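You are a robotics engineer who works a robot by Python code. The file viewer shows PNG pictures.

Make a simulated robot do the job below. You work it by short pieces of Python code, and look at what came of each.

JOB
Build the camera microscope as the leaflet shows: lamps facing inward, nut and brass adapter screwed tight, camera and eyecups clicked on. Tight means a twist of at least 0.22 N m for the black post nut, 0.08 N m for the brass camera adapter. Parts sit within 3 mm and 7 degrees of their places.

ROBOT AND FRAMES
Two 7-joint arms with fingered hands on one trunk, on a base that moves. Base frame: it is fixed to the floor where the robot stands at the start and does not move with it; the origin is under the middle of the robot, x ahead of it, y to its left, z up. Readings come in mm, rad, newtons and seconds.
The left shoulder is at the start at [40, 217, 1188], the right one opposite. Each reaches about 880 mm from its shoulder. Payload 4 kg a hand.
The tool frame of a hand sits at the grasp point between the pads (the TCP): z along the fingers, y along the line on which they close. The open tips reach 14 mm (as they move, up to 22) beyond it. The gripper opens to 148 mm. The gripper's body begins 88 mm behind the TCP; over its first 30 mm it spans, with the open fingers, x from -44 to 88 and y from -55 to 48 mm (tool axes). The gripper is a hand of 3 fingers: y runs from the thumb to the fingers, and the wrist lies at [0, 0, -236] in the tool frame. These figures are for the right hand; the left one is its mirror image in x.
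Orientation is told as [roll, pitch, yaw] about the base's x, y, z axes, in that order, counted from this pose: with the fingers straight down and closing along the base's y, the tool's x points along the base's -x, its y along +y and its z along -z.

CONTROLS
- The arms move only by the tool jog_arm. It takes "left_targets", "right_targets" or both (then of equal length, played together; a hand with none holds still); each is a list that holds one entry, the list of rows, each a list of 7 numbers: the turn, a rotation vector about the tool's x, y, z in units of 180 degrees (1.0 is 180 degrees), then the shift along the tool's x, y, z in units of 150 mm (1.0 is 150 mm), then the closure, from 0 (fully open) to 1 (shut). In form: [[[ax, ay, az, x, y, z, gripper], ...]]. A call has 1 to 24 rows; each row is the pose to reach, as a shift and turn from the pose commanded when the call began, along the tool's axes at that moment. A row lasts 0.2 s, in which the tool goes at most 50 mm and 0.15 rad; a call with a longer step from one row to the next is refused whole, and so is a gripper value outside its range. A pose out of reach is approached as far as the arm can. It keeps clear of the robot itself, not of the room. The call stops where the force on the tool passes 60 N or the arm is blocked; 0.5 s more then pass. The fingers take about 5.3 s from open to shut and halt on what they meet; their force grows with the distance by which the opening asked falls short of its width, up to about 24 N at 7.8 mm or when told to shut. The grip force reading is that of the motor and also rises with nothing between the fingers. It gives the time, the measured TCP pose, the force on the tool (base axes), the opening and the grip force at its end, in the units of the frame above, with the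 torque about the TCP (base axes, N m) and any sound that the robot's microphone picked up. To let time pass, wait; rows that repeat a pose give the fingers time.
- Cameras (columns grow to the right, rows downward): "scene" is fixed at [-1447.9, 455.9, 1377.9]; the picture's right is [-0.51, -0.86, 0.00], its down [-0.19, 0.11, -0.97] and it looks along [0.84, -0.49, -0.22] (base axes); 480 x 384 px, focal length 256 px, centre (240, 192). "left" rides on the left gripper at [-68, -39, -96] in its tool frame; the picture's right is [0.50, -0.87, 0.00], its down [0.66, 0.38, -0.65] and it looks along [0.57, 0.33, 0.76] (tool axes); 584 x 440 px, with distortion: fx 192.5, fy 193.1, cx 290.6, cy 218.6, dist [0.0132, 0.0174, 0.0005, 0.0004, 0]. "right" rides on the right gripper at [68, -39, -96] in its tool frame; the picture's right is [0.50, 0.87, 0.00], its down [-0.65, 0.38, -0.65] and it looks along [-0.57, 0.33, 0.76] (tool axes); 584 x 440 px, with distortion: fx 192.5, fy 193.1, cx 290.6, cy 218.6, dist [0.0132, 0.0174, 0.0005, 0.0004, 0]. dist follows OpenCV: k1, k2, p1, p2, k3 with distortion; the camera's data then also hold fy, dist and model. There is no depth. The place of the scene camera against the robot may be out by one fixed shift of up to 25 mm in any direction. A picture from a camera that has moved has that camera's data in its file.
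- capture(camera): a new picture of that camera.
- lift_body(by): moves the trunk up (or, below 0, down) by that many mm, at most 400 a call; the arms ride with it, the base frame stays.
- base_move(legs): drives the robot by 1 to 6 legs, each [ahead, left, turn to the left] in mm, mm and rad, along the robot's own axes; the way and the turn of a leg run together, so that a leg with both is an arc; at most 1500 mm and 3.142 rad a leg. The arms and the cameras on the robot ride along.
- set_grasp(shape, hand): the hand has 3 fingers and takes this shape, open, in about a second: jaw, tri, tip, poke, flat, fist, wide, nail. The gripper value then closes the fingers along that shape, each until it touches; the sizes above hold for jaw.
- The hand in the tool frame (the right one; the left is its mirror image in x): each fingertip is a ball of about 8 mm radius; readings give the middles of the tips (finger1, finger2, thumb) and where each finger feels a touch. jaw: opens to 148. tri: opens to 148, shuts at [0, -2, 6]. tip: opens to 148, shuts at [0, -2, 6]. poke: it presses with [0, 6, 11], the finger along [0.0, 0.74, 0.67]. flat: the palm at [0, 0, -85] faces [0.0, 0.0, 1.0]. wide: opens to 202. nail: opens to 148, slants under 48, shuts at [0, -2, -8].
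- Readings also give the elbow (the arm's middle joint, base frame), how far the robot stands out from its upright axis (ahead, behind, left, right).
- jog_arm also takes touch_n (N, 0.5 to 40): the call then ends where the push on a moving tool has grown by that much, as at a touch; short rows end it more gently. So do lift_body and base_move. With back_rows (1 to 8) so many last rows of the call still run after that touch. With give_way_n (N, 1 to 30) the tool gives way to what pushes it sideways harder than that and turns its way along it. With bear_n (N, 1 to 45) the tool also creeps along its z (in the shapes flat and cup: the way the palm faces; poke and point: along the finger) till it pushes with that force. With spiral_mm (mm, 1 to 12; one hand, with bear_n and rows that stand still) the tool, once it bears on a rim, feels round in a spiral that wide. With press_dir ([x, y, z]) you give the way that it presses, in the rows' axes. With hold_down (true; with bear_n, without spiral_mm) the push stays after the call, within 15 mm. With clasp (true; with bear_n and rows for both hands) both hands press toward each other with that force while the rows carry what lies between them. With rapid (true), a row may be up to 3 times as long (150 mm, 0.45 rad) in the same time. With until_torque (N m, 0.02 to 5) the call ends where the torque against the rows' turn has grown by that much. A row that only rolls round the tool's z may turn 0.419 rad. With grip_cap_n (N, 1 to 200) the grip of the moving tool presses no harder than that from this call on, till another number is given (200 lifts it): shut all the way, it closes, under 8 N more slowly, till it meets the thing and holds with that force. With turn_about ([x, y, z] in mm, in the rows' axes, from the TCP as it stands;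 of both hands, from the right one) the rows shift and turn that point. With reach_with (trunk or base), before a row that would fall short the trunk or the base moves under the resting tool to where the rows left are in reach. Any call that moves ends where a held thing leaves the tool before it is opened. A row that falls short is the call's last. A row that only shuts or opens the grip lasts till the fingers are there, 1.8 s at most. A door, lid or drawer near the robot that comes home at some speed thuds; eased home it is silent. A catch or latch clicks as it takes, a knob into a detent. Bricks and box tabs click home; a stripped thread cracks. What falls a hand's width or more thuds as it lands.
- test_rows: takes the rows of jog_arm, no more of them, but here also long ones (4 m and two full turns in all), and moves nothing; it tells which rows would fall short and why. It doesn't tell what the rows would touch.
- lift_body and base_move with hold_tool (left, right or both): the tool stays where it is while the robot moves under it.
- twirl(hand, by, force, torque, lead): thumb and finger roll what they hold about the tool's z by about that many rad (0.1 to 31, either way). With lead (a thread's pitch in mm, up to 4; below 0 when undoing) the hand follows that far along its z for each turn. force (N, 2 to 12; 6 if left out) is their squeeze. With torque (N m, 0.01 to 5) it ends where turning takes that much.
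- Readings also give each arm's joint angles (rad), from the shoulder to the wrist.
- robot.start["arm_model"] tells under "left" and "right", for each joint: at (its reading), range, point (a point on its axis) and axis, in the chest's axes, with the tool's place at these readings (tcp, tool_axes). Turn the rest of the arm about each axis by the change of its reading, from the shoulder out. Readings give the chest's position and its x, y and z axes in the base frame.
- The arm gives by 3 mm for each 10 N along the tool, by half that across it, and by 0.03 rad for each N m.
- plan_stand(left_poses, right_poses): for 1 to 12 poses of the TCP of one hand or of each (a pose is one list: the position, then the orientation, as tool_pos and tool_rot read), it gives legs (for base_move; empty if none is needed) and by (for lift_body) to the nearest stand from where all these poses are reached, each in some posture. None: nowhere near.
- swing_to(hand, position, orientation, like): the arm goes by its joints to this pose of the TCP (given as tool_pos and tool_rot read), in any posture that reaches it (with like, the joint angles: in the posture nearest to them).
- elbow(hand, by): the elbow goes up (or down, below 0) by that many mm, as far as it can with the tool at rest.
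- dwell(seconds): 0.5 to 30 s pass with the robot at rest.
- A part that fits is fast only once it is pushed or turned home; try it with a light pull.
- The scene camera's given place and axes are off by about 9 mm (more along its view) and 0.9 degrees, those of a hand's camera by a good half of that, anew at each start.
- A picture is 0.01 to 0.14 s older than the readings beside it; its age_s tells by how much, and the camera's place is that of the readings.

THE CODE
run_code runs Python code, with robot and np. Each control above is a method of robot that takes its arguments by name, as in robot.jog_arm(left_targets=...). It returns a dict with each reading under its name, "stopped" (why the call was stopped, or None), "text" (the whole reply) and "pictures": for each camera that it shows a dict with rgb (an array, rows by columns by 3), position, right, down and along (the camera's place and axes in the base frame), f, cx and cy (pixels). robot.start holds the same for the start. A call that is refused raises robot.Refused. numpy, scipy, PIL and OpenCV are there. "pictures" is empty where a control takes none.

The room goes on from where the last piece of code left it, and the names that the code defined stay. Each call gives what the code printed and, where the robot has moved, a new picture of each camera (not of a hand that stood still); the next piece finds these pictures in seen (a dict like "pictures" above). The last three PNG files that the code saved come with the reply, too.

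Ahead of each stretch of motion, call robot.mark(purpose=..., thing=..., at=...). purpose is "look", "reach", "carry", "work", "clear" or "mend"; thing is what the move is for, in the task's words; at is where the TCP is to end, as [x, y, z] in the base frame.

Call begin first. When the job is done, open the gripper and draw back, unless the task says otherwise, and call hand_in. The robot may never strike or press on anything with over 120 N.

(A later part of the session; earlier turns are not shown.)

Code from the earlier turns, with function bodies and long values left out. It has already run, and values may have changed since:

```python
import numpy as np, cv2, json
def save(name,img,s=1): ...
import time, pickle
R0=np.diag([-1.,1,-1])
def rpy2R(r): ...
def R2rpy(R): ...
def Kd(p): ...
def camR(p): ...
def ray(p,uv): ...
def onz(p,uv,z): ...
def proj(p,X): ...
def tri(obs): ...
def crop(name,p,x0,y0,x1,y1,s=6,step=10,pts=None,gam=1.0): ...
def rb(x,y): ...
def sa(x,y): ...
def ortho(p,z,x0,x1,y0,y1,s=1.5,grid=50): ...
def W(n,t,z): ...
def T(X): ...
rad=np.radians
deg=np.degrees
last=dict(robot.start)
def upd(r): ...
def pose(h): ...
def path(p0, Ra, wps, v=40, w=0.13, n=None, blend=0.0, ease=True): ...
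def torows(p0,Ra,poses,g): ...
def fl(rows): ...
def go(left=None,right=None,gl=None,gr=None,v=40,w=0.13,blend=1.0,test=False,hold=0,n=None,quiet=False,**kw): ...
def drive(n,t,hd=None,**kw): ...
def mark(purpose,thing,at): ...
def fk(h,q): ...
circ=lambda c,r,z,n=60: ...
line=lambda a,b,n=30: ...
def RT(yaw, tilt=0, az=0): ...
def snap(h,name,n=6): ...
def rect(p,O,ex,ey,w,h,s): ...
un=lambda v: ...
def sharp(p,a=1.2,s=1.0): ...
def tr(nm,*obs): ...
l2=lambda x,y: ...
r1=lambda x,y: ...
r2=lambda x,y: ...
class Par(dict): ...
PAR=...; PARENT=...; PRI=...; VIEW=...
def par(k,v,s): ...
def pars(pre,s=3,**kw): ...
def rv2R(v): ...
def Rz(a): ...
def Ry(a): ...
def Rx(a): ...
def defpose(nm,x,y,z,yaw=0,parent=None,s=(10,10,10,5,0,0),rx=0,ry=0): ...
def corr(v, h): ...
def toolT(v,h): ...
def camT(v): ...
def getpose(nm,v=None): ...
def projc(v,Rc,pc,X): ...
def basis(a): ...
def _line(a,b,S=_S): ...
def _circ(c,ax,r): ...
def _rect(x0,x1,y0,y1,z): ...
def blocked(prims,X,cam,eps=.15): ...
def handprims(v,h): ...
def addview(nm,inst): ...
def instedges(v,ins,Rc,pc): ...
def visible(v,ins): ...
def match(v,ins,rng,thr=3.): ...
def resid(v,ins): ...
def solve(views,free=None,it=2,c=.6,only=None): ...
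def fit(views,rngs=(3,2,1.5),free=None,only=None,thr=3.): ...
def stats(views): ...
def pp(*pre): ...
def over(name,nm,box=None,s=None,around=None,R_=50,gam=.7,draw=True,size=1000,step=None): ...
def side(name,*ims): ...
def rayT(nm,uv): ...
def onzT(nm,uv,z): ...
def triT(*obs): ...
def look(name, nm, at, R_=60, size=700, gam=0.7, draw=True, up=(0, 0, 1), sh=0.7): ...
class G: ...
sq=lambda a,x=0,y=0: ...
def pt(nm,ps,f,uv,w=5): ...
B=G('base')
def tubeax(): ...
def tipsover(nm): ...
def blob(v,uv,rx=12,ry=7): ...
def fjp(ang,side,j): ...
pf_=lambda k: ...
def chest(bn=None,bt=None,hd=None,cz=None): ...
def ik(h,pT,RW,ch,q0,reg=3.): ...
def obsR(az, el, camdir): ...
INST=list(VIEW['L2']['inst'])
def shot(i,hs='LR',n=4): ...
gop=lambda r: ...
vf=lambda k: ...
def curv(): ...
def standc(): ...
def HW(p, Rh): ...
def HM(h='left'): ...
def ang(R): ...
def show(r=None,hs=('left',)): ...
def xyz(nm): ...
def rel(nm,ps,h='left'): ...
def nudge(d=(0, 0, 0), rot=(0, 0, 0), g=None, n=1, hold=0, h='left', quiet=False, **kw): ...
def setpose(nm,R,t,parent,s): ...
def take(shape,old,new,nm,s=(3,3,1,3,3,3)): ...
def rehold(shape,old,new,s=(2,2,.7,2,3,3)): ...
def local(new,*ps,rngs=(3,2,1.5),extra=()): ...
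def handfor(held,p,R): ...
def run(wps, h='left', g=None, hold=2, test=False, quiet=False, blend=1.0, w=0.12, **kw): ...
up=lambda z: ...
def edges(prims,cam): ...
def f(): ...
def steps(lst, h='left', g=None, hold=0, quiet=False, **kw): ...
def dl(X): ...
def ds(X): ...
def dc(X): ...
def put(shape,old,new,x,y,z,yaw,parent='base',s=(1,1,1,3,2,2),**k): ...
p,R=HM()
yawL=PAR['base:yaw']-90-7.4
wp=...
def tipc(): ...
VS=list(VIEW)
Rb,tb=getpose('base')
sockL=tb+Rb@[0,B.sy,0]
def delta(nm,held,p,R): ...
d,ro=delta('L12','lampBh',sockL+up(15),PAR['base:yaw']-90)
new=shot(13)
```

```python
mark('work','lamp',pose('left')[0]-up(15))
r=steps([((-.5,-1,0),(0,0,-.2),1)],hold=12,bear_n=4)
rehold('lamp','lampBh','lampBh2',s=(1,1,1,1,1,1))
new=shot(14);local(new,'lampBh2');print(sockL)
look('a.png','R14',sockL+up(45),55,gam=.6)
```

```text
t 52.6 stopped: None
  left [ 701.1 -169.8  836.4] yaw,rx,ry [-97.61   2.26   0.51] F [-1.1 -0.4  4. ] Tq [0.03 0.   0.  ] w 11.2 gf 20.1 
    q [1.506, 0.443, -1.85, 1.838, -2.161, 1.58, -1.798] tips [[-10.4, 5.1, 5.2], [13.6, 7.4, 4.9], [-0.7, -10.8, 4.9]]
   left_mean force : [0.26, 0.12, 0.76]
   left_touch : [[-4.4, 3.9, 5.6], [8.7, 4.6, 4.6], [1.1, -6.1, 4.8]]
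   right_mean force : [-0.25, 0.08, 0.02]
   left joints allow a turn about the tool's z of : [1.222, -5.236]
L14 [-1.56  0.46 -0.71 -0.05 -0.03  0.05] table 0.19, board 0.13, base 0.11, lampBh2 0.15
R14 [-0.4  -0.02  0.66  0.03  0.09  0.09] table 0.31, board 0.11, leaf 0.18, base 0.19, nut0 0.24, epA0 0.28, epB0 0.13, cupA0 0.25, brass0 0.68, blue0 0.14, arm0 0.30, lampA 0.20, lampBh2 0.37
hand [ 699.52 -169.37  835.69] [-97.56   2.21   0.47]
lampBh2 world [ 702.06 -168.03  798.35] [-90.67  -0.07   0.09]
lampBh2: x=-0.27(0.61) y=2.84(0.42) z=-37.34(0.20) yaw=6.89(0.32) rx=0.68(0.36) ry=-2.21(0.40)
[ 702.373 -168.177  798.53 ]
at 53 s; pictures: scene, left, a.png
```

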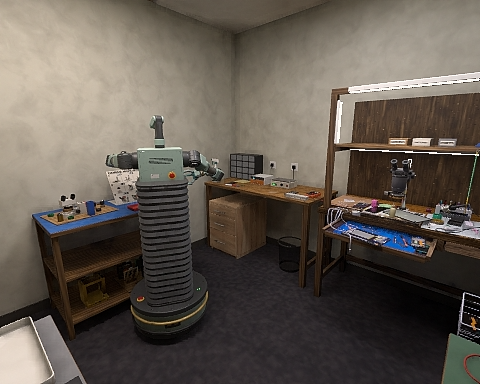

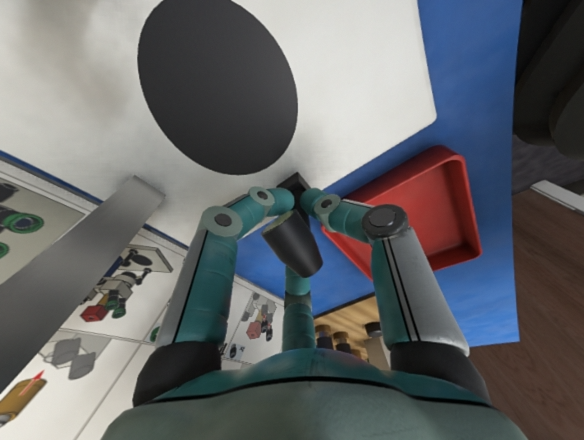

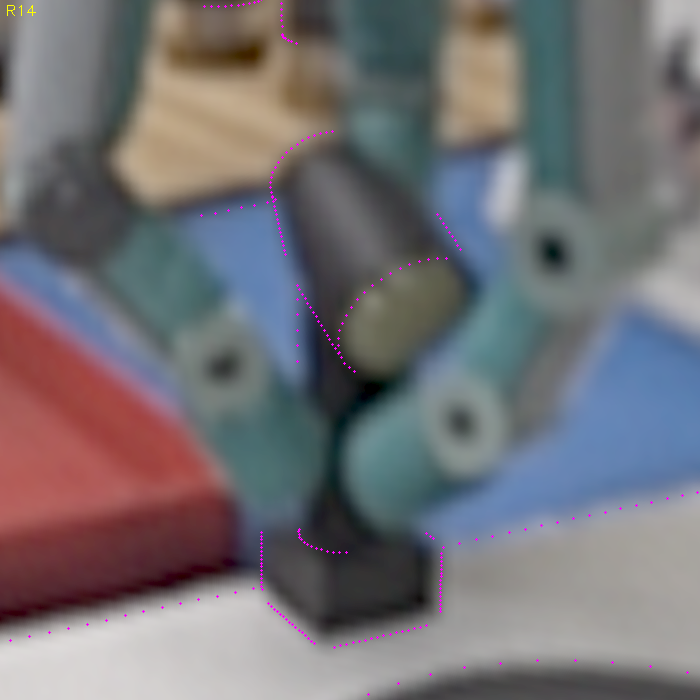

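```python
p,R=HM()
mark('clear','lamp',pose('left')[0]+up(65))
r=nudge(g=gop(42),hold=2,quiet=True);print(last['left_grip_width'])
put('lamp','lampBh2','lampB',0,72,0,-90)
b=xyz('blue0');yb=PAR['blue0:yaw'];print(b,yb)
wp=[(p+[2,-2,66],-98,20),((700,-60,950),-65,45),((720,240,945),5,45),(b+up(128),yb,30)]
if last['left_grip_width']>63 and run(wp,test=True):
    mark('reach','blue sleeve',HW(b+up(99),yb)[0]);r=run(wp)
    new=shot(15);local(new,'lampB','lampA');print(b,rel(new[0],'blue0')[1])
    side('a.png',over(None,'L15',(140,60,440,310),3),look(None,'R15',(740,-240,870),150,750))
```

```text
67.7
[723.619 289.056 786.368] 12.939402555997567
24 rows: every row is in reach
t 61.0 stopped: None
  left [723.4 289.4 915.1] yaw,rx,ry [12.73  0.44 -0.14] F [ 0.5 -0.5 -0.7] Tq [-0.01  0.   -0.03] w 67.8 gf 0.1 
    q [1.672, 1.859, -1.763, 2.236, -2.239, 1.834, -1.018] tips [[-36.0, 20.7, 5.8], [36.7, 21.5, 6.2], [0.2, -41.9, 5.8]]
   left_mean force : [0.1, -0.14, 0.02]
   right_mean force : [-0.29, -0.03, -0.12]
   left joints allow a turn about the tool's z of : [2.094, -4.538]
L15 [ 0.97  0.42 -0.72  0.04  0.07 -0.08] table 0.16, board 0.08, nut0 0.30, cupA0 0.33, brass0 0.12, blue0 0.26, arm0 0.18
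R15 [ 0.91 -1.47  0.72  0.01  0.11  0.01] table 0.26, board 0.15, leaf 0.13, base 0.18, nut0 0.30, epA0 0.32, epB0 0.29, cam0 0.56, cupA0 0.21, brass0 0.61, blue0 0.16, arm0 0.35, head0 0.40, lampA 0.20, lampB 0.29, lampA0 0.33, lampB0 0.26
hand [724.34 289.83 914.38] [12.65  0.48 -0.06]
lampB world [ 702.33 -168.15  798.16] [-89.18   0.44  -0.2 ]
lampB: x=-0.04(0.57) y=71.74(0.87) z=-0.37(0.59) yaw=-88.38(1.33) rx=0.45(0.93) ry=-0.20(0.70)
lampA world [ 700.32 -311.64  798.48] [88.16  0.47 -0.44]
lampA: x=-0.03(0.80) y=-71.77(0.79) z=-0.05(0.55) yaw=88.97(1.16) rx=0.47(0.81) ry=-0.43(0.94)
[723.619 289.056 786.368] [  -1.25    -1.605 -128.004]
at 61 s; pictures: scene, left, a.png
```

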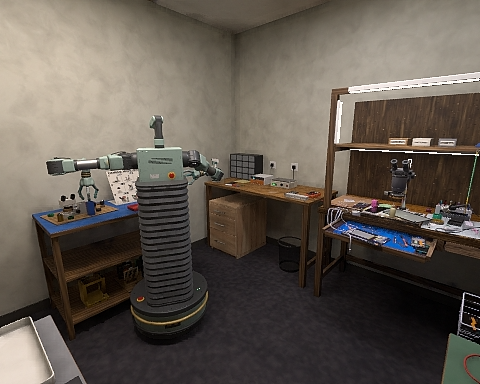

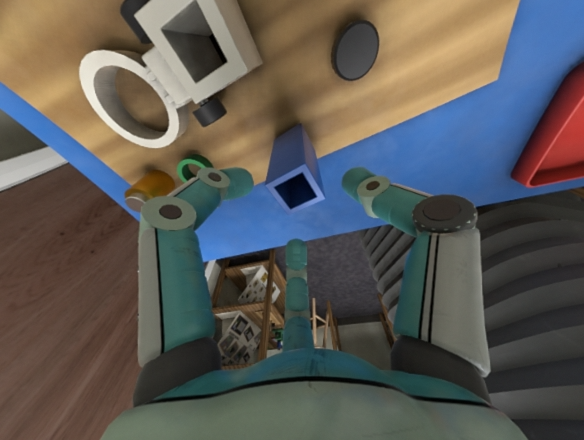

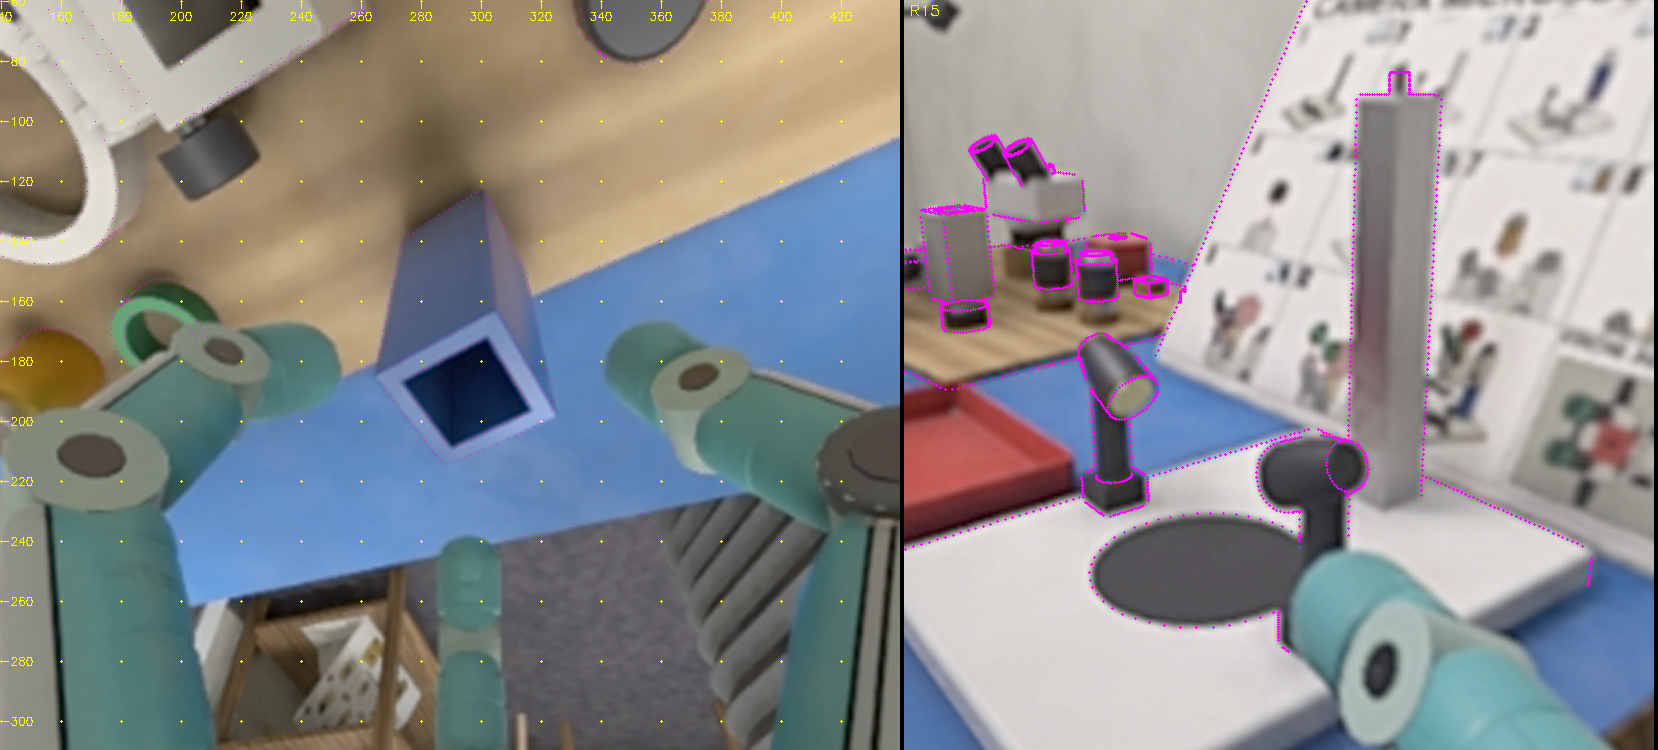

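```python
def dhand(nm,p,R):
    if np.isscalar(R): R=Rz(rad(R))
    Rh,th=getpose('left',VIEW[nm]);return np.array(p)-th,deg(cv2.Rodrigues(R@Rh.T)[0].ravel())
d,ro=dhand('L15',b+Rz(rad(yb))@[0,-.7,98.5],yb);print(d,ro)
r=steps([(d,ro,4)],hold=1,g=gop(38),quiet=True)
r=nudge(g=1,hold=2,grip_cap_n=20)
take('blue','blue0','blueh','L15',s=(3,3,3,3,3,3));PAR['blueh:z']=PRI['blueh:z']=-98.5;PAR['blueh:x']=PAR['blueh:y']=0
new=shot(16,'L');local(new,'blueh',rngs=(6,4,3,2,1.5))
over('a.png','L16',(200,100,400,290),5)
```

```text
[ -0.567  -1.453 -29.516] [-0.479  0.063  0.292]
t 64.1 stopped: None
  left [723.4 286.2 884.5] yaw,rx,ry [13.3  -0.35 -0.02] F [ 0.6 -0.3  0.2] Tq [ 0.02  0.   -0.03] w 31.0 gf 20.4 
    q [1.655, 1.845, -1.864, 2.217, -2.231, 1.691, -0.942] tips [[-22.5, 12.0, 5.5], [23.6, 11.8, 5.6], [-0.5, -17.7, 4.8]]
   left_mean force : [0.14, -0.05, 0.28]
   left_touch : [[-18.0, 11.6, 4.5], [18.0, 12.0, 5.1], [0.2, -12.9, 4.7]]
   right_mean force : [0.09, 0.06, 0.15]
   left joints allow a turn about the tool's z of : [2.094, -4.538]
L16 [ 1.11 -0.49 -0.42 -0.03  0.07 -0.04] table 0.17, board 0.07, nut0 0.29, cupA0 0.35, brass0 0.23, blueh 0.36, arm0 0.20
hand [724.52 285.75 884.08] [13.26 -0.38  0.04]
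blueh world [722.98 289.93 786.1 ] [11.15  1.94 -0.08]
blueh: x=-0.33(0.30) y=5.03(0.28) z=-97.95(0.35) yaw=-2.11(0.41) rx=2.23(0.18) ry=-0.65(0.15)
at 64 s; pictures: scene, left, a.png
```

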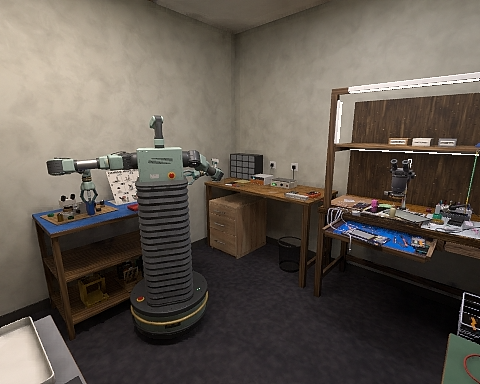

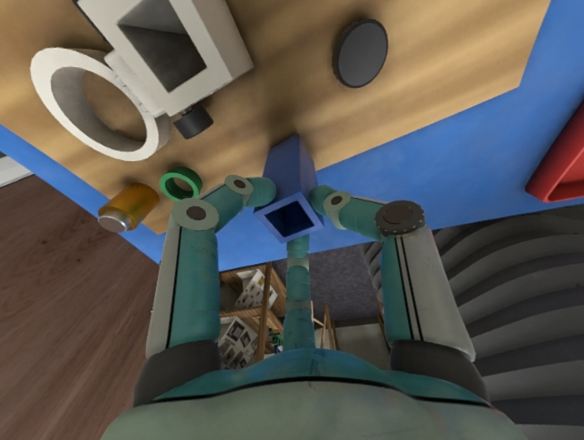

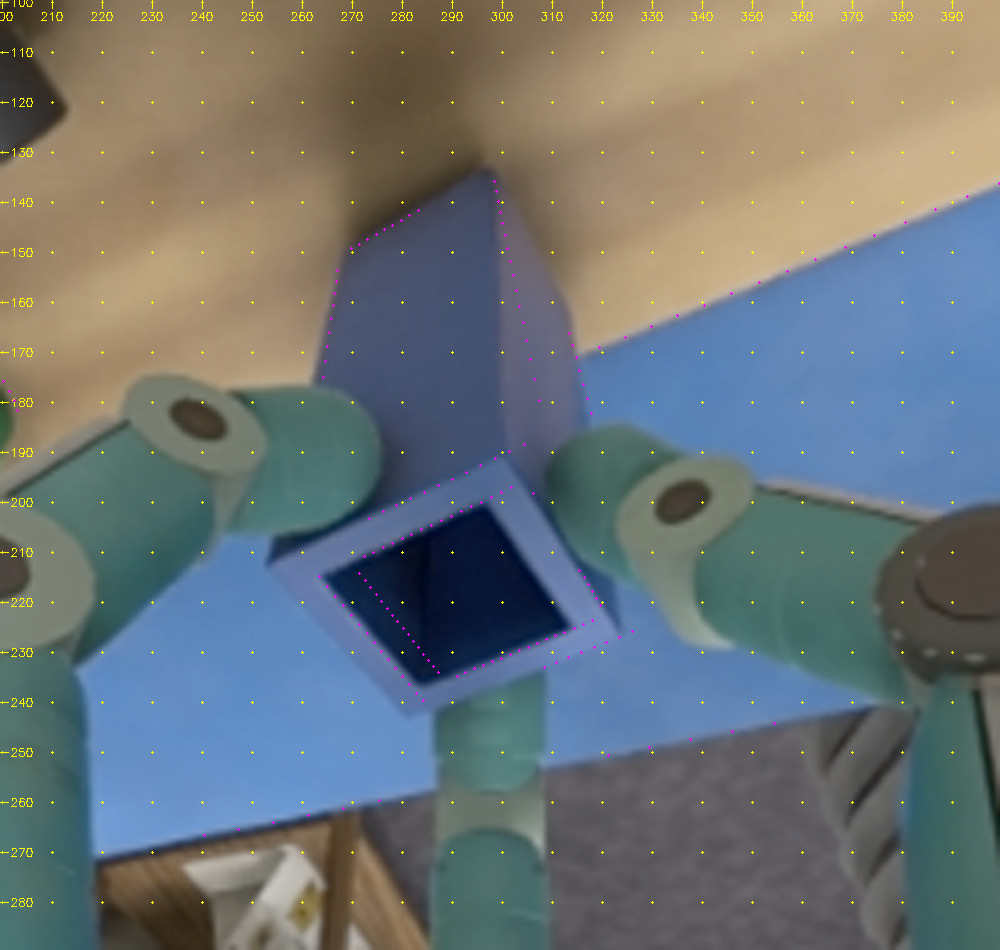

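```python
defpose('blueh',0,5,-98,0,'left',(3,3,2,3,3,3));local(new,'blueh')
Rb,tb=getpose('base');post=tb+Rb@[B.px,0,0];yB=PAR['base:yaw'];print(post)
p,R=HM();p1,R1_=handfor('blueh',post+up(B.ph+4),yB)
wp=[(p+up(30),R,15),((750,130,1010),8,45),(p1+[-8,70,32],R1_,45),(p1+up(28),R1_,30),(p1,R1_,10)]
if abs(PAR['blueh:y']-5)<3 and run(wp,test=True):
    mark('carry','blue sleeve',HW(p1,R1_)[0]);r=run(wp)
    rehold('blue','blueh','blueh2');new=shot(17);local(new,'blueh2')
    side('a.png',over(None,'L17',(230,70,360,260),5),look(None,'R17',post+up(210),90,size=950))
```

```text
L16 [ 1.11 -0.5  -0.42 -0.03  0.06 -0.04] table 0.17, board 0.08, nut0 0.30, cupA0 0.35, brass0 0.23, blueh 0.17, arm0 0.20
hand [724.52 285.75 884.08] [13.27 -0.38  0.04]
blueh world [723.77 288.65 787.01] [12.51 -1.51 -0.72]
blueh: x=0.15(0.21) y=3.60(0.18) z=-97.05(0.23) yaw=-0.76(0.22) rx=-1.27(0.10) ry=-0.48(0.11)
[ 801.132 -241.285  798.53 ]
22 rows: every row is in reach
t 69.4 stopped: None
  left [ 799.1 -247.5 1077.4] yaw,rx,ry [-0.46  1.44  0.73] F [ 0.1  0.7 -1.5] Tq [0.01 0.01 0.04] w 30.9 gf 20.3 
    q [1.848, 0.26, -1.639, 1.211, -2.026, 2.087, -0.81] tips [[-22.6, 13.3, 5.2], [21.7, 12.8, 5.9], [-0.3, -16.4, 4.2]]
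   left_mean force : [0.06, 0.29, -0.84]
   left_touch : [[-17.6, 12.8, 5.3], [17.7, 12.6, 6.7], [0.8, -12.2, 5.7]]
   right_mean force : [0.08, 0.11, -0.01]
   left joints allow a turn about the tool's z of : [2.094, -4.189]
L17 [-1.47 -0.24  0.3   0.01  0.01  0.01] table 0.14, board 0.13, leaf 0.15, base 0.11, nut0 0.25, epA0 0.24, epB0 0.26, cam0 0.17, cupA0 0.28, cupB0 0.34, brass0 0.37, blueh2 0.29, arm0 0.22, head0 0.19, lampA 0.31, lampB0 0.36
R17 [ 0.4  -0.49  0.63 -0.05  0.04 -0.04] table 0.35, board 0.18, leaf 0.22, base 0.17, nut0 0.28, epA0 0.41, epB0 0.35, cam0 0.48, cupA0 0.23, brass0 0.49, blueh2 0.35, arm0 0.38, head0 0.38, lampA 0.21, lampB 0.33, lampA0 0.35, lampB0 0.26
hand [ 797.59 -247.71 1077.7 ] [-0.44  1.44  0.74]
blueh2 world [ 799.26 -243.22  980.49] [-0.84 -0.51 -1.83]
blueh2: x=2.91(0.13) y=2.06(0.12) z=-97.26(0.21) yaw=-0.37(0.24) rx=-1.93(0.10) ry=-2.58(0.09)
at 69 s; pictures: scene, left, a.png
```

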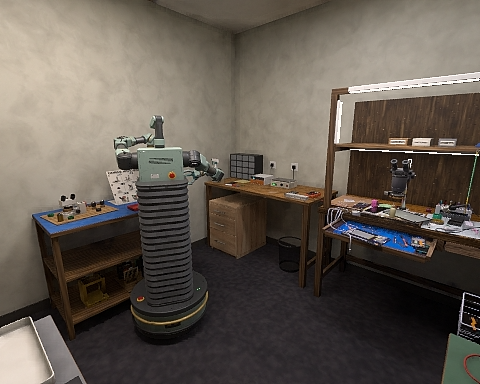

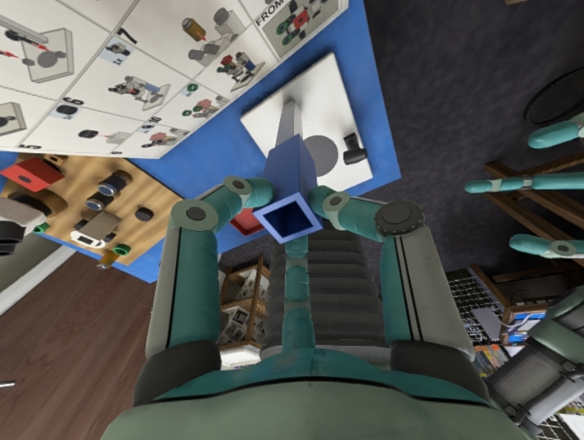

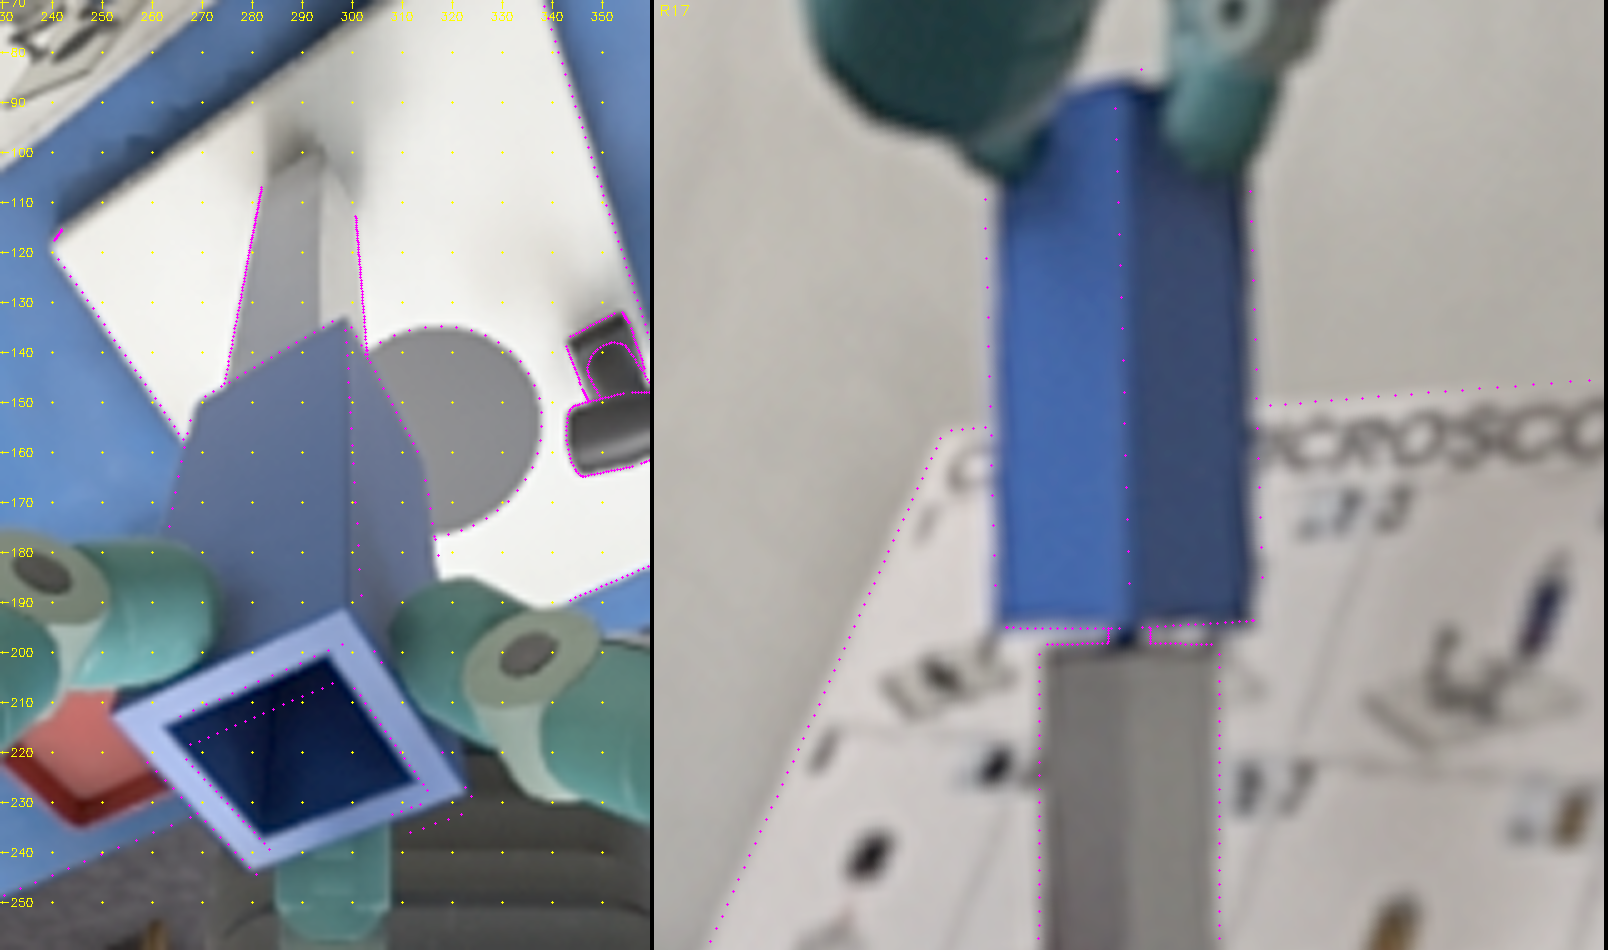

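```python
def reset(ps):
    for k in PAR:
        if k.startswith(ps+':'): PAR[k]=PRI[k]
def local(new,*ps,rngs=(2.5,2,1.5),extra=()):
    ks=[VIEW[n]['key'][h] for n in new for h in('left','right')];isk=lambda k:any(k.startswith(x) for x in ks)
    fr=lambda k:isk(k) or k.split(':')[0] in ps or any(k.startswith(e) for e in extra)
    for n in new: VIEW[n]['M']={}
    fit(new,(3,2),free=isk,only=[i[1] for i in VIEW[new[0]]['inst'] if i[1] not in ps])
    if ps and any(PARENT[p]=='left' for p in ps): fit(new[:1],rngs[:-1] or rngs,free=fr)
    fit(new,rngs[-2:],free=fr);stats(new)
    R,t=getpose('left',VIEW[new[0]]);print('hand',t.round(2),ang(R).round(2))
    for p in ps:
        R,t=getpose(p,VIEW[new[0]]);print(p,'world',t.round(2),ang(R).round(2));pp(p+':')
    pp(*extra)
reset('blueh2');local(new,'blueh2');print(post)
side('a.png',over(None,'L17',(230,70,360,260),5),look(None,'R17',post+up(210),90,size=950))
```

```text
L17 [-1.48 -0.24  0.3   0.01  0.01  0.01] table 0.14, board 0.13, leaf 0.15, base 0.11, nut0 0.25, epA0 0.24, epB0 0.25, cam0 0.17, cupA0 0.28, cupB0 0.34, brass0 0.38, arm0 0.22, head0 0.19, lampA 0.31, lampB0 0.36, blueh2 0.30
R17 [ 0.4  -0.51  0.64 -0.05  0.04 -0.04] table 0.32, board 0.18, leaf 0.22, base 0.16, nut0 0.29, epA0 0.39, epB0 0.36, cam0 0.50, cupA0 0.23, brass0 0.49, arm0 0.38, head0 0.38, lampA 0.22, lampB 0.33, lampA0 0.36, lampB0 0.26, blueh2 0.37
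hand [ 797.59 -247.7  1077.7 ] [-0.44  1.44  0.74]
blueh2 world [ 799.23 -243.22  980.37] [-0.91 -0.55 -1.85]
blueh2: x=2.88(0.13) y=2.05(0.12) z=-97.38(0.21) yaw=-0.45(0.24) rx=-1.97(0.09) ry=-2.61(0.09)
[ 801.132 -241.285  798.53 ]
at 69 s; pictures: a.png
```

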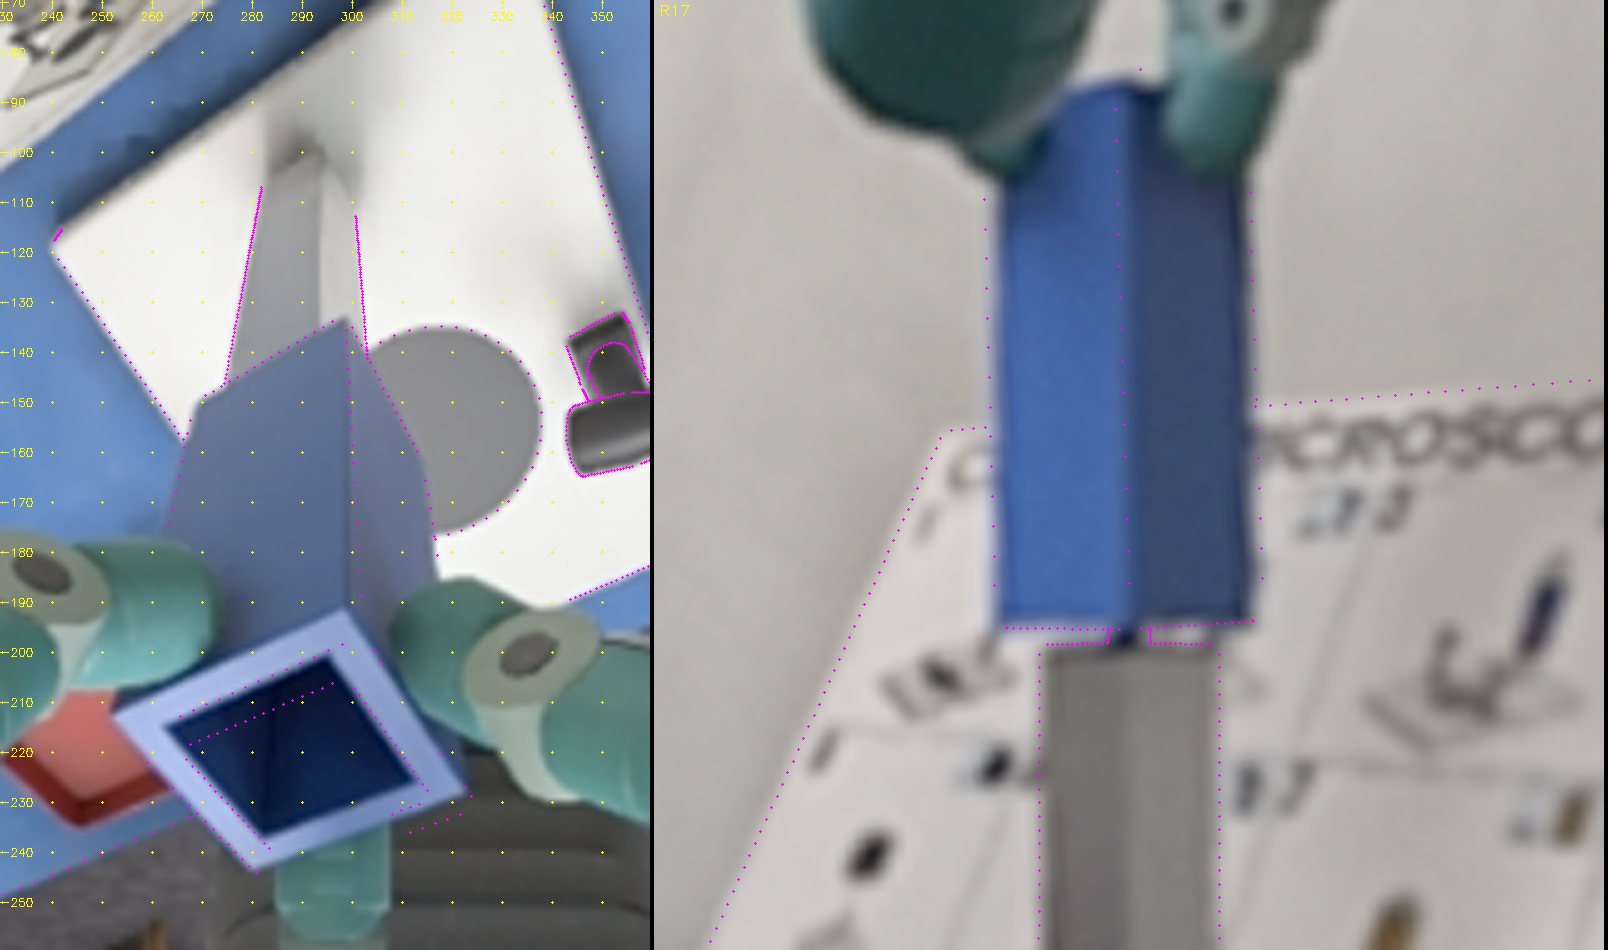

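```python
def pin(ps,lst):
    old={}
    for nm,X,uv in lst:
        old.setdefault(nm,(list(VIEW[nm]['pts']),VIEW[nm]['M']));VIEW[nm]['M']={};pt(nm,ps,X,uv,3)
    solve(list(old),lambda k:k.startswith(ps+':'),it=4)
    for nm,(a,m) in old.items(): VIEW[nm]['pts']=a;VIEW[nm]['M']=m
a=PAR['blue.a'];hh=PAR['blue.h']
cs=[((a,-a,hh),(298.5,191.5)),((a,a,hh),(251.5,213)),((-a,a,hh),(280.5,244)),((-a,-a,hh),(323,227.5)),((a,-a,0),(299,133)),((a,a,0),(269.5,149.5))]
pin('blueh2',[('L17',*c) for c in cs]);pin('blueh',[('L16',*c) for c in cs]);local(['L16'],'blueh')
local(new,'blueh2');print(post)
side('a.png',over(None,'L17',(230,70,360,260),5),look(None,'R17',post+up(210),90,size=950))
```

```text
L16 [ 1.11 -0.5  -0.42 -0.03  0.07 -0.04] table 0.17, board 0.07, nut0 0.29, cupA0 0.35, brass0 0.23, arm0 0.20, blueh 0.17
hand [724.52 285.75 884.08] [13.26 -0.38  0.04]
blueh world [723.76 288.65 787.01] [12.51 -1.51 -0.71]
blueh: x=0.13(0.21) y=3.60(0.18) z=-97.05(0.23) yaw=-0.75(0.22) rx=-1.27(0.10) ry=-0.47(0.11)
L17 [-1.65 -0.15  0.33 -0.01 -0.02  0.01] table 0.13, board 0.14, leaf 0.13, base 0.11, nut0 0.24, epA0 0.24, epB0 0.25, cam0 0.16, cupA0 0.26, cupB0 0.35, brass0 0.37, arm0 0.23, head0 0.19, lampA 0.32, lampB0 0.36, blueh2 0.24
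R17 [ 0.54 -0.58  0.62 -0.03  0.08 -0.03] table 0.33, board 0.17, leaf 0.19, base 0.16, nut0 0.28, epA0 0.40, epB0 0.35, cam0 0.44, cupA0 0.24, brass0 0.49, arm0 0.37, head0 0.38, lampA 0.23, lampB 0.33, lampA0 0.36, lampB0 0.26, blueh2 0.15
hand [ 797.41 -247.61 1077.73] [-0.45  1.43  0.71]
blueh2 world [ 798.49 -243.29  979.46] [-1.49 -0.84  0.49]
blueh2: x=2.29(0.13) y=1.89(0.11) z=-98.33(0.19) yaw=-1.05(0.20) rx=-2.27(0.08) ry=-0.24(0.09)
[ 801.132 -241.285  798.53 ]
at 69 s; pictures: a.png
```

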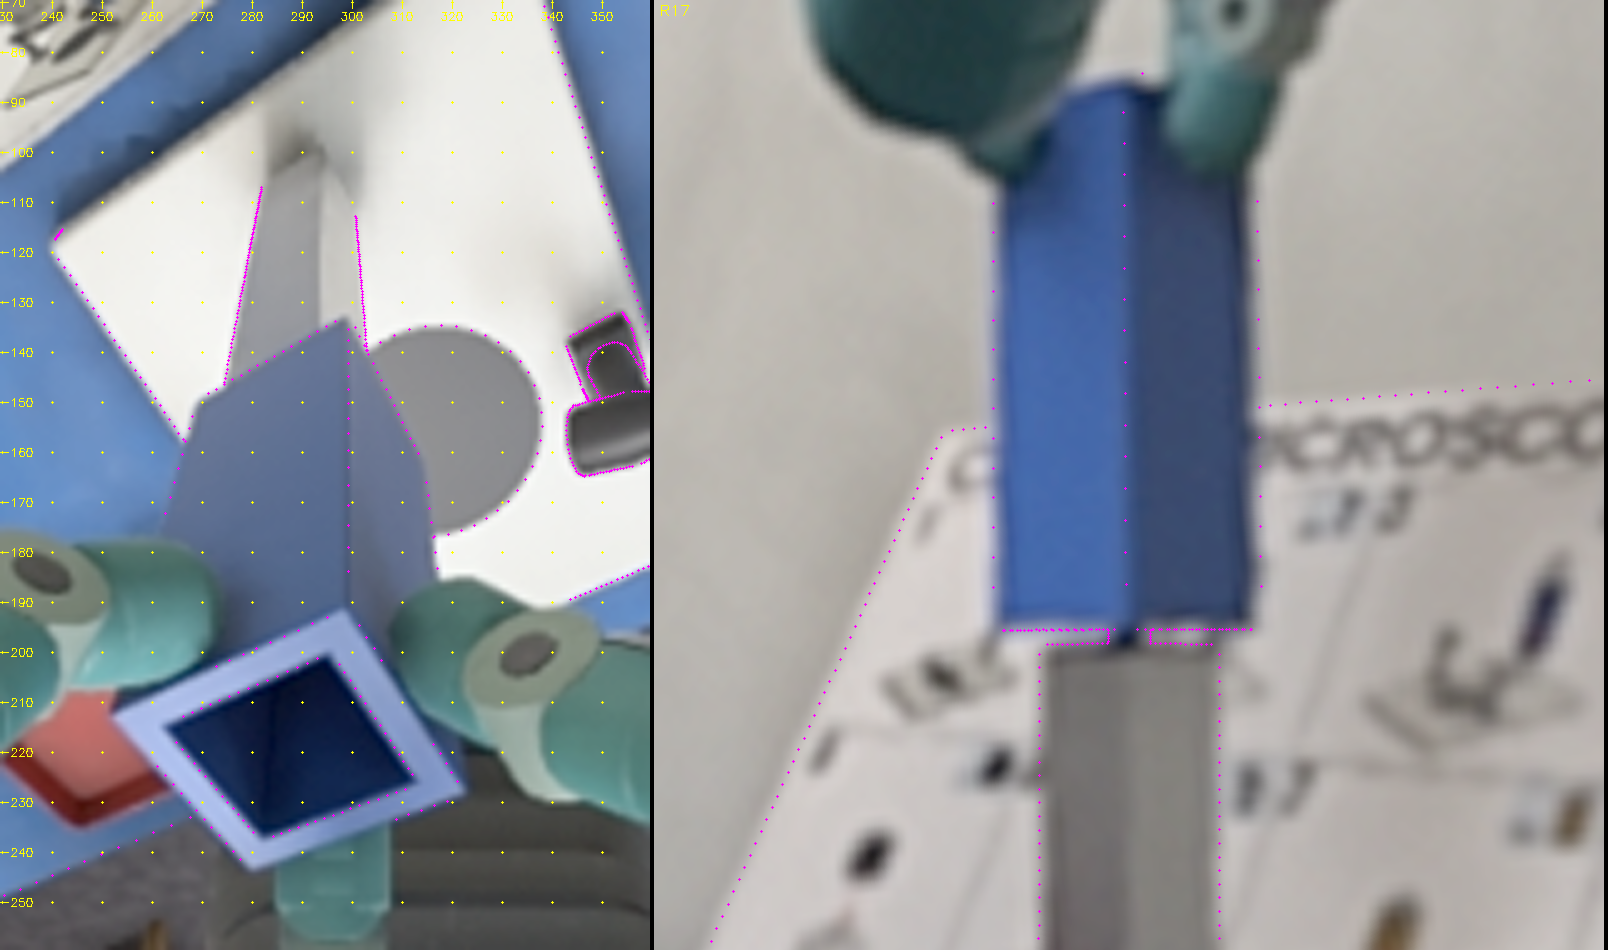

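```python
def fplane(nm,uv,az,off):
    o,d=rayT(nm,uv);R,t=getpose(VIEW[nm]['hand'],VIEW[nm]);R=R@Rz(rad(az));o=R.T@(o-t);d=R.T@d;return (o+d*(off-o[1])/d[1])[[0,2]].round(1)
for nm,a,b_ in[('L6',(260.5,194.3),(222,220.5)),('L4',(234.7,183.7),(192,213)),('L11',(215.7,176.5),(172.3,211.3)),('L2',(159.8,158.3),(150.3,211.4))]:
    print(nm,np.hypot(*VIEW[nm]['last']['left_fingertips'][0][:2]).round(1),fplane(nm,a,30,-9.3),fplane(nm,b_,30,-10.3))
```

```text
L6 11.3 [28.   6.6] [42.1 37.8]
L4 28.4 [42.8 10.4] [53.2 42.2]
L11 39.9 [53.5  9.2] [60.1 43. ]
L2 82.1 [77.8 16.7] [66.1 48.5]
at 69 s; pictures: none, as the robot has not moved
```

```python
FT=np.array([[8,25,6,40,37],[11.3,28,6.6,42.1,37.8],[28.4,42.8,9.5,53.2,41.5],[39.9,53,10.5,59.5,43],[62,67.5,13.5,65.5,46],[82.1,77.8,16.7,66.1,48.5]])
def fingerpts(tp):
    r=np.hypot(*tp[:2]);u=np.r_[tp[:2]/r,0];f=[np.interp(r,FT[:,0],FT[:,k]) for k in range(1,5)]
    return np.array(tp),u*f[0]+up(f[1]),u*f[2]+up(f[3]),u*31+up(94)
def handprims(v,h):
    pr=[('ocyl',(0,0,0),(0,0,1),50,86,400)]
    for tp in np.array(v['last'][h+'_fingertips'])@R0:
        tp,d,k,b=fingerpts(tp)
        for a_,b_,rr,e in((b,k,13,10),(k,d,11.5,8),(d,tp,9.3,4),(d,tp,7,8)):
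            pr.append(('ocyl',a_,b_-a_,rr,-5,np.linalg.norm(b_-a_)+e))
    return pr
def glob(rngs=(1.5,1.5)):
    global post,yB,axis
    t0=time.time();fit(list(VIEW),rngs);pp('leftcam.','rightcam.','st','base:','base.');Rb,tb=getpose('base');post=tb+Rb@[B.px,0,0];axis=tb;yB=PAR['base:yaw'];print(post,time.time()-t0)
local(['L16'],'blueh');local(['L17'],'blueh2');glob();pp('blue.');local(new,'blueh2')
side('a.png',over(None,'L17',(230,70,360,260),5),over(None,'L16',(230,70,360,260),5))
```

```text
L16 [ 1.11 -0.49 -0.42 -0.03  0.06 -0.04] table 0.16, board 0.07, nut0 0.30, cupA0 0.30, brass0 0.22, arm0 0.20, blueh 0.18
hand [724.52 285.75 884.08] [13.26 -0.38  0.04]
blueh world [723.75 288.67 787.  ] [12.64 -1.49 -0.73]
blueh: x=0.13(0.21) y=3.62(0.18) z=-97.06(0.23) yaw=-0.63(0.21) rx=-1.26(0.10) ry=-0.49(0.11)
L17 [-1.63 -0.16  0.33 -0.01 -0.02  0.01] table 0.13, board 0.14, leaf 0.14, base 0.11, nut0 0.24, epA0 0.24, epB0 0.25, cam0 0.17, cupA0 0.26, cupB0 0.35, brass0 0.37, arm0 0.22, head0 0.20, lampA 0.32, lampB0 0.36, blueh2 0.23
hand [ 797.43 -247.63 1077.73] [-0.45  1.43  0.71]
blueh2 world [ 798.57 -243.36  979.55] [-1.67 -0.84  0.5 ]
blueh2: x=2.35(0.14) y=1.83(0.12) z=-98.23(0.21) yaw=-1.23(0.20) rx=-2.27(0.09) ry=-0.24(0.09)
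leftcam. t0=-3.77(0.11) r0=-0.37(0.03) t1=-2.26(0.18) r1=-0.23(0.03) t2=-5.29(0.19) r2=0.25(0.03)
rightcam. t0=-2.98(0.11) r0=0.38(0.03) t1=3.46(0.21) r1=-0.05(0.03) t2=-8.13(0.22) r2=0.37(0.03)
st R0.x=0.47(0.58) R0.y=-0.14(0.76) R0.a=0.03(0.06) L3.x=-0.06(0.33) L3.y=0.07(0.43) L3.a=0.04(0.03)
base: x=701.39(0.35) y=-239.73(0.34) z=798.45(0.17) yaw=-0.81(0.03)
base. x0=-104.42(0.09) x1=133.70(0.14) hw=89.19(0.09) rd=44.93(0.03) sy=71.73(0.08) sa=11.05(0.06) sh=14.17(0.15) hole=5.53(0.10) px=99.69(0.09) pa=11.97(0.02) ph=178.06(0.17) sr=3.88(0.06) st=186.78(0.19) ro=2.99(0.19) th=22.00(0.00) sro=1.18(0.21) pro=-0.02(0.08)
[ 801.073 -241.139  798.455] 32.28505730628967
blue. a=17.71(0.02) h=99.90(0.14) hole=12.93(0.03)
L17 [-1.51  0.02  0.21 -0.01 -0.02  0.02] table 0.10, board 0.13, leaf 0.13, base 0.11, nut0 0.23, epA0 0.24, epB0 0.25, cam0 0.16, cupA0 0.24, cupB0 0.29, brass0 0.38, arm0 0.21, head0 0.19, lampA 0.28, lampB0 0.35, blueh2 0.21
R17 [ 0.58 -0.52  0.56 -0.03  0.05 -0.04] table 0.34, board 0.19, leaf 0.18, base 0.16, nut0 0.28, epA0 0.40, epB0 0.35, cam0 0.50, cupA0 0.23, brass0 0.49, arm0 0.37, head0 0.39, lampA 0.22, lampB 0.31, lampA0 0.36, lampB0 0.26, blueh2 0.15
hand [ 797.42 -247.45 1077.61] [-0.46  1.43  0.72]
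blueh2 world [ 798.5  -243.2   979.35] [-1.34 -0.9   0.43]
blueh2: x=2.29(0.12) y=1.82(0.11) z=-98.32(0.17) yaw=-0.88(0.19) rx=-2.33(0.08) ry=-0.31(0.08)
at 69 s; pictures: a.png
```

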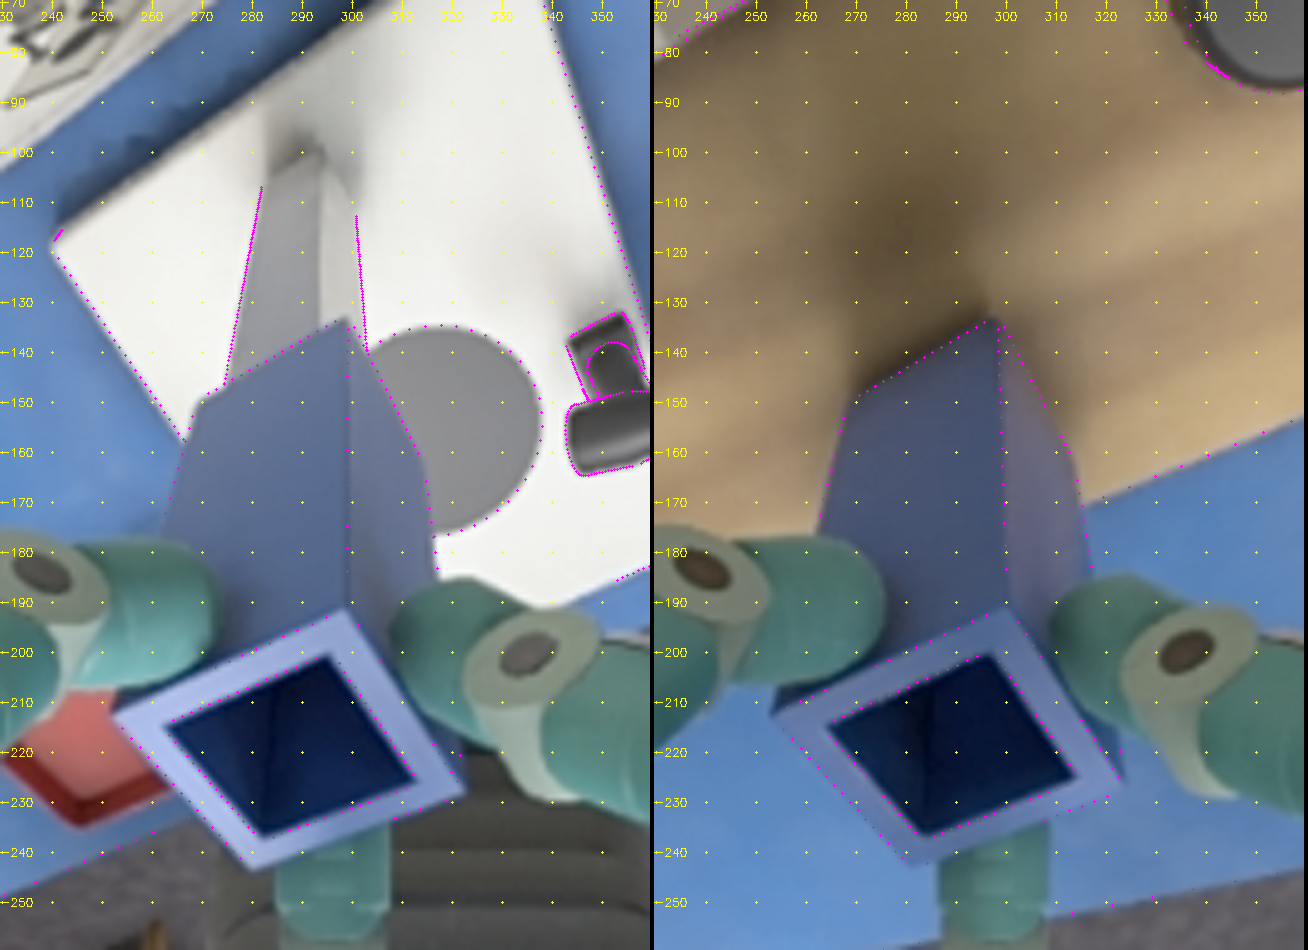

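```python
d,ro=delta('L17','blueh2',post+up(B.ph+2),yB);print(d,ro)
mark('carry','blue sleeve',pose('left')[0]+W(*d)-up(180))
r=steps([(d,ro,2)],hold=1)
new=shot(18);local(new,'blueh2');print(post)
```

```text
[ 1.891  0.498 -0.926] [ 0.904 -0.424  0.526]
t 70.2 stopped: None
  left [ 801.5 -245.  1074.9] yaw,rx,ry [0.16 2.23 0.06] F [ 0.6  0.  -0.7] Tq [0.01 0.03 0.02] w 30.9 gf 20.0 
    q [1.852, 0.255, -1.651, 1.204, -2.033, 2.093, -0.805] tips [[-22.6, 13.3, 5.2], [21.7, 12.8, 5.9], [0.3, -17.1, 5.7]]
   left_touch : [[-18.3, 13.2, 4.9], [17.4, 13.9, 5.5], [0.5, -11.6, 6.1]]
   left joints allow a turn about the tool's z of : [2.094, -4.189]
L18 [-0.64  0.32  0.55 -0.01 -0.02  0.04] table 0.10, board 0.14, leaf 0.15, base 0.11, nut0 0.22, epA0 0.23, epB0 0.22, cam0 0.15, cupA0 0.25, cupB0 0.34, brass0 0.44, arm0 0.23, head0 0.17, lampA 0.28, lampB0 0.30, blueh2 0.18
R18 [ 0.52 -0.44  0.5  -0.04  0.05 -0.04] table 0.38, board 0.17, leaf 0.21, base 0.17, nut0 0.32, epA0 0.40, epB0 0.35, cam0 0.46, cupA0 0.24, brass0 0.50, arm0 0.35, head0 0.40, lampA 0.26, lampB 0.30, lampA0 0.41, lampB0 0.23, blueh2 0.19
hand [ 800.86 -244.71 1075.45] [0.2  2.22 0.04]
blueh2 world [ 801.76 -240.21  977.91] [-0.3   0.21 -0.24]
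blueh2: x=0.97(0.12) y=0.72(0.10) z=-97.64(0.16) yaw=-0.50(0.19) rx=-2.02(0.07) ry=-0.27(0.08)
[ 801.073 -241.139  798.455]
at 70 s; pictures: scene
```

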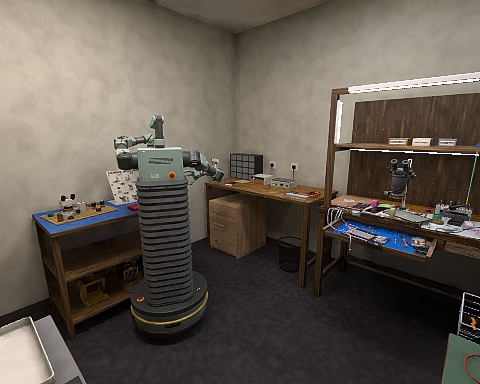

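```python
r=steps([((-.6,-.8,-.3),(0,0,-.3),1),((-.6,-.8,-5),(0,0,-.3),4),((-.6,-.8,-95),(0,0,-.3),18)],touch_n=3)
new=shot(19);rehold('blue','blueh2','blueh3');
for n_ in new: VIEW[n_]['inst']=list(INST)
local(new,'blueh3');print(post)
```

```text
t 75.3 stopped: None
  left [ 802.2 -248.3  981.2] yaw,rx,ry [-0.3   2.18  0.16] F [ 0.1 -1.2 -0.9] Tq [-0.06 -0.01 -0.03] w 30.2 gf 20.1 
    q [1.669, 0.281, -1.625, 1.292, -2.119, 1.96, -0.684] tips [[-22.6, 13.3, 5.2], [21.7, 12.8, 5.9], [0.3, -17.1, 5.7]]
   left_touch : [[-18.3, 13.3, 5.1], [18.9, 13.4, 6.2], [-0.7, -12.1, 5.1]]
   left joints allow a turn about the tool's z of : [2.269, -4.014]
L19 [ 0.02 -0.18  0.05 -0.03  0.04  0.06] table 0.11, board 0.20, leaf 0.09, base 0.13, nut0 0.22, epA0 0.29, epB0 0.37, cam0 0.12, cupA0 0.25, cupB0 0.24, brass0 0.42, arm0 0.31, lampA 0.37, lampB0 0.68, blueh3 0.53
R19 [ 0.51 -0.42  0.5  -0.03  0.05 -0.04] table 0.34, board 0.17, leaf 0.18, base 0.18, nut0 0.28, epA0 0.39, epB0 0.34, cam0 0.45, cupA0 0.23, brass0 0.54, arm0 0.32, head0 0.40, lampA 0.25, lampB 0.28, lampA0 0.35, lampB0 0.26, blueh3 0.76
hand [ 802.25 -248.49  981.25] [-0.24  2.15  0.2 ]
blueh3 world [ 800.34 -240.6   883.34] [0.73 2.82 2.16]
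blueh3: x=-1.59(0.14) y=4.20(0.13) z=-98.14(0.29) yaw=0.94(0.26) rx=0.66(0.10) ry=1.96(0.12)
[ 801.073 -241.139  798.455]
at 75 s; pictures: scene, left
```

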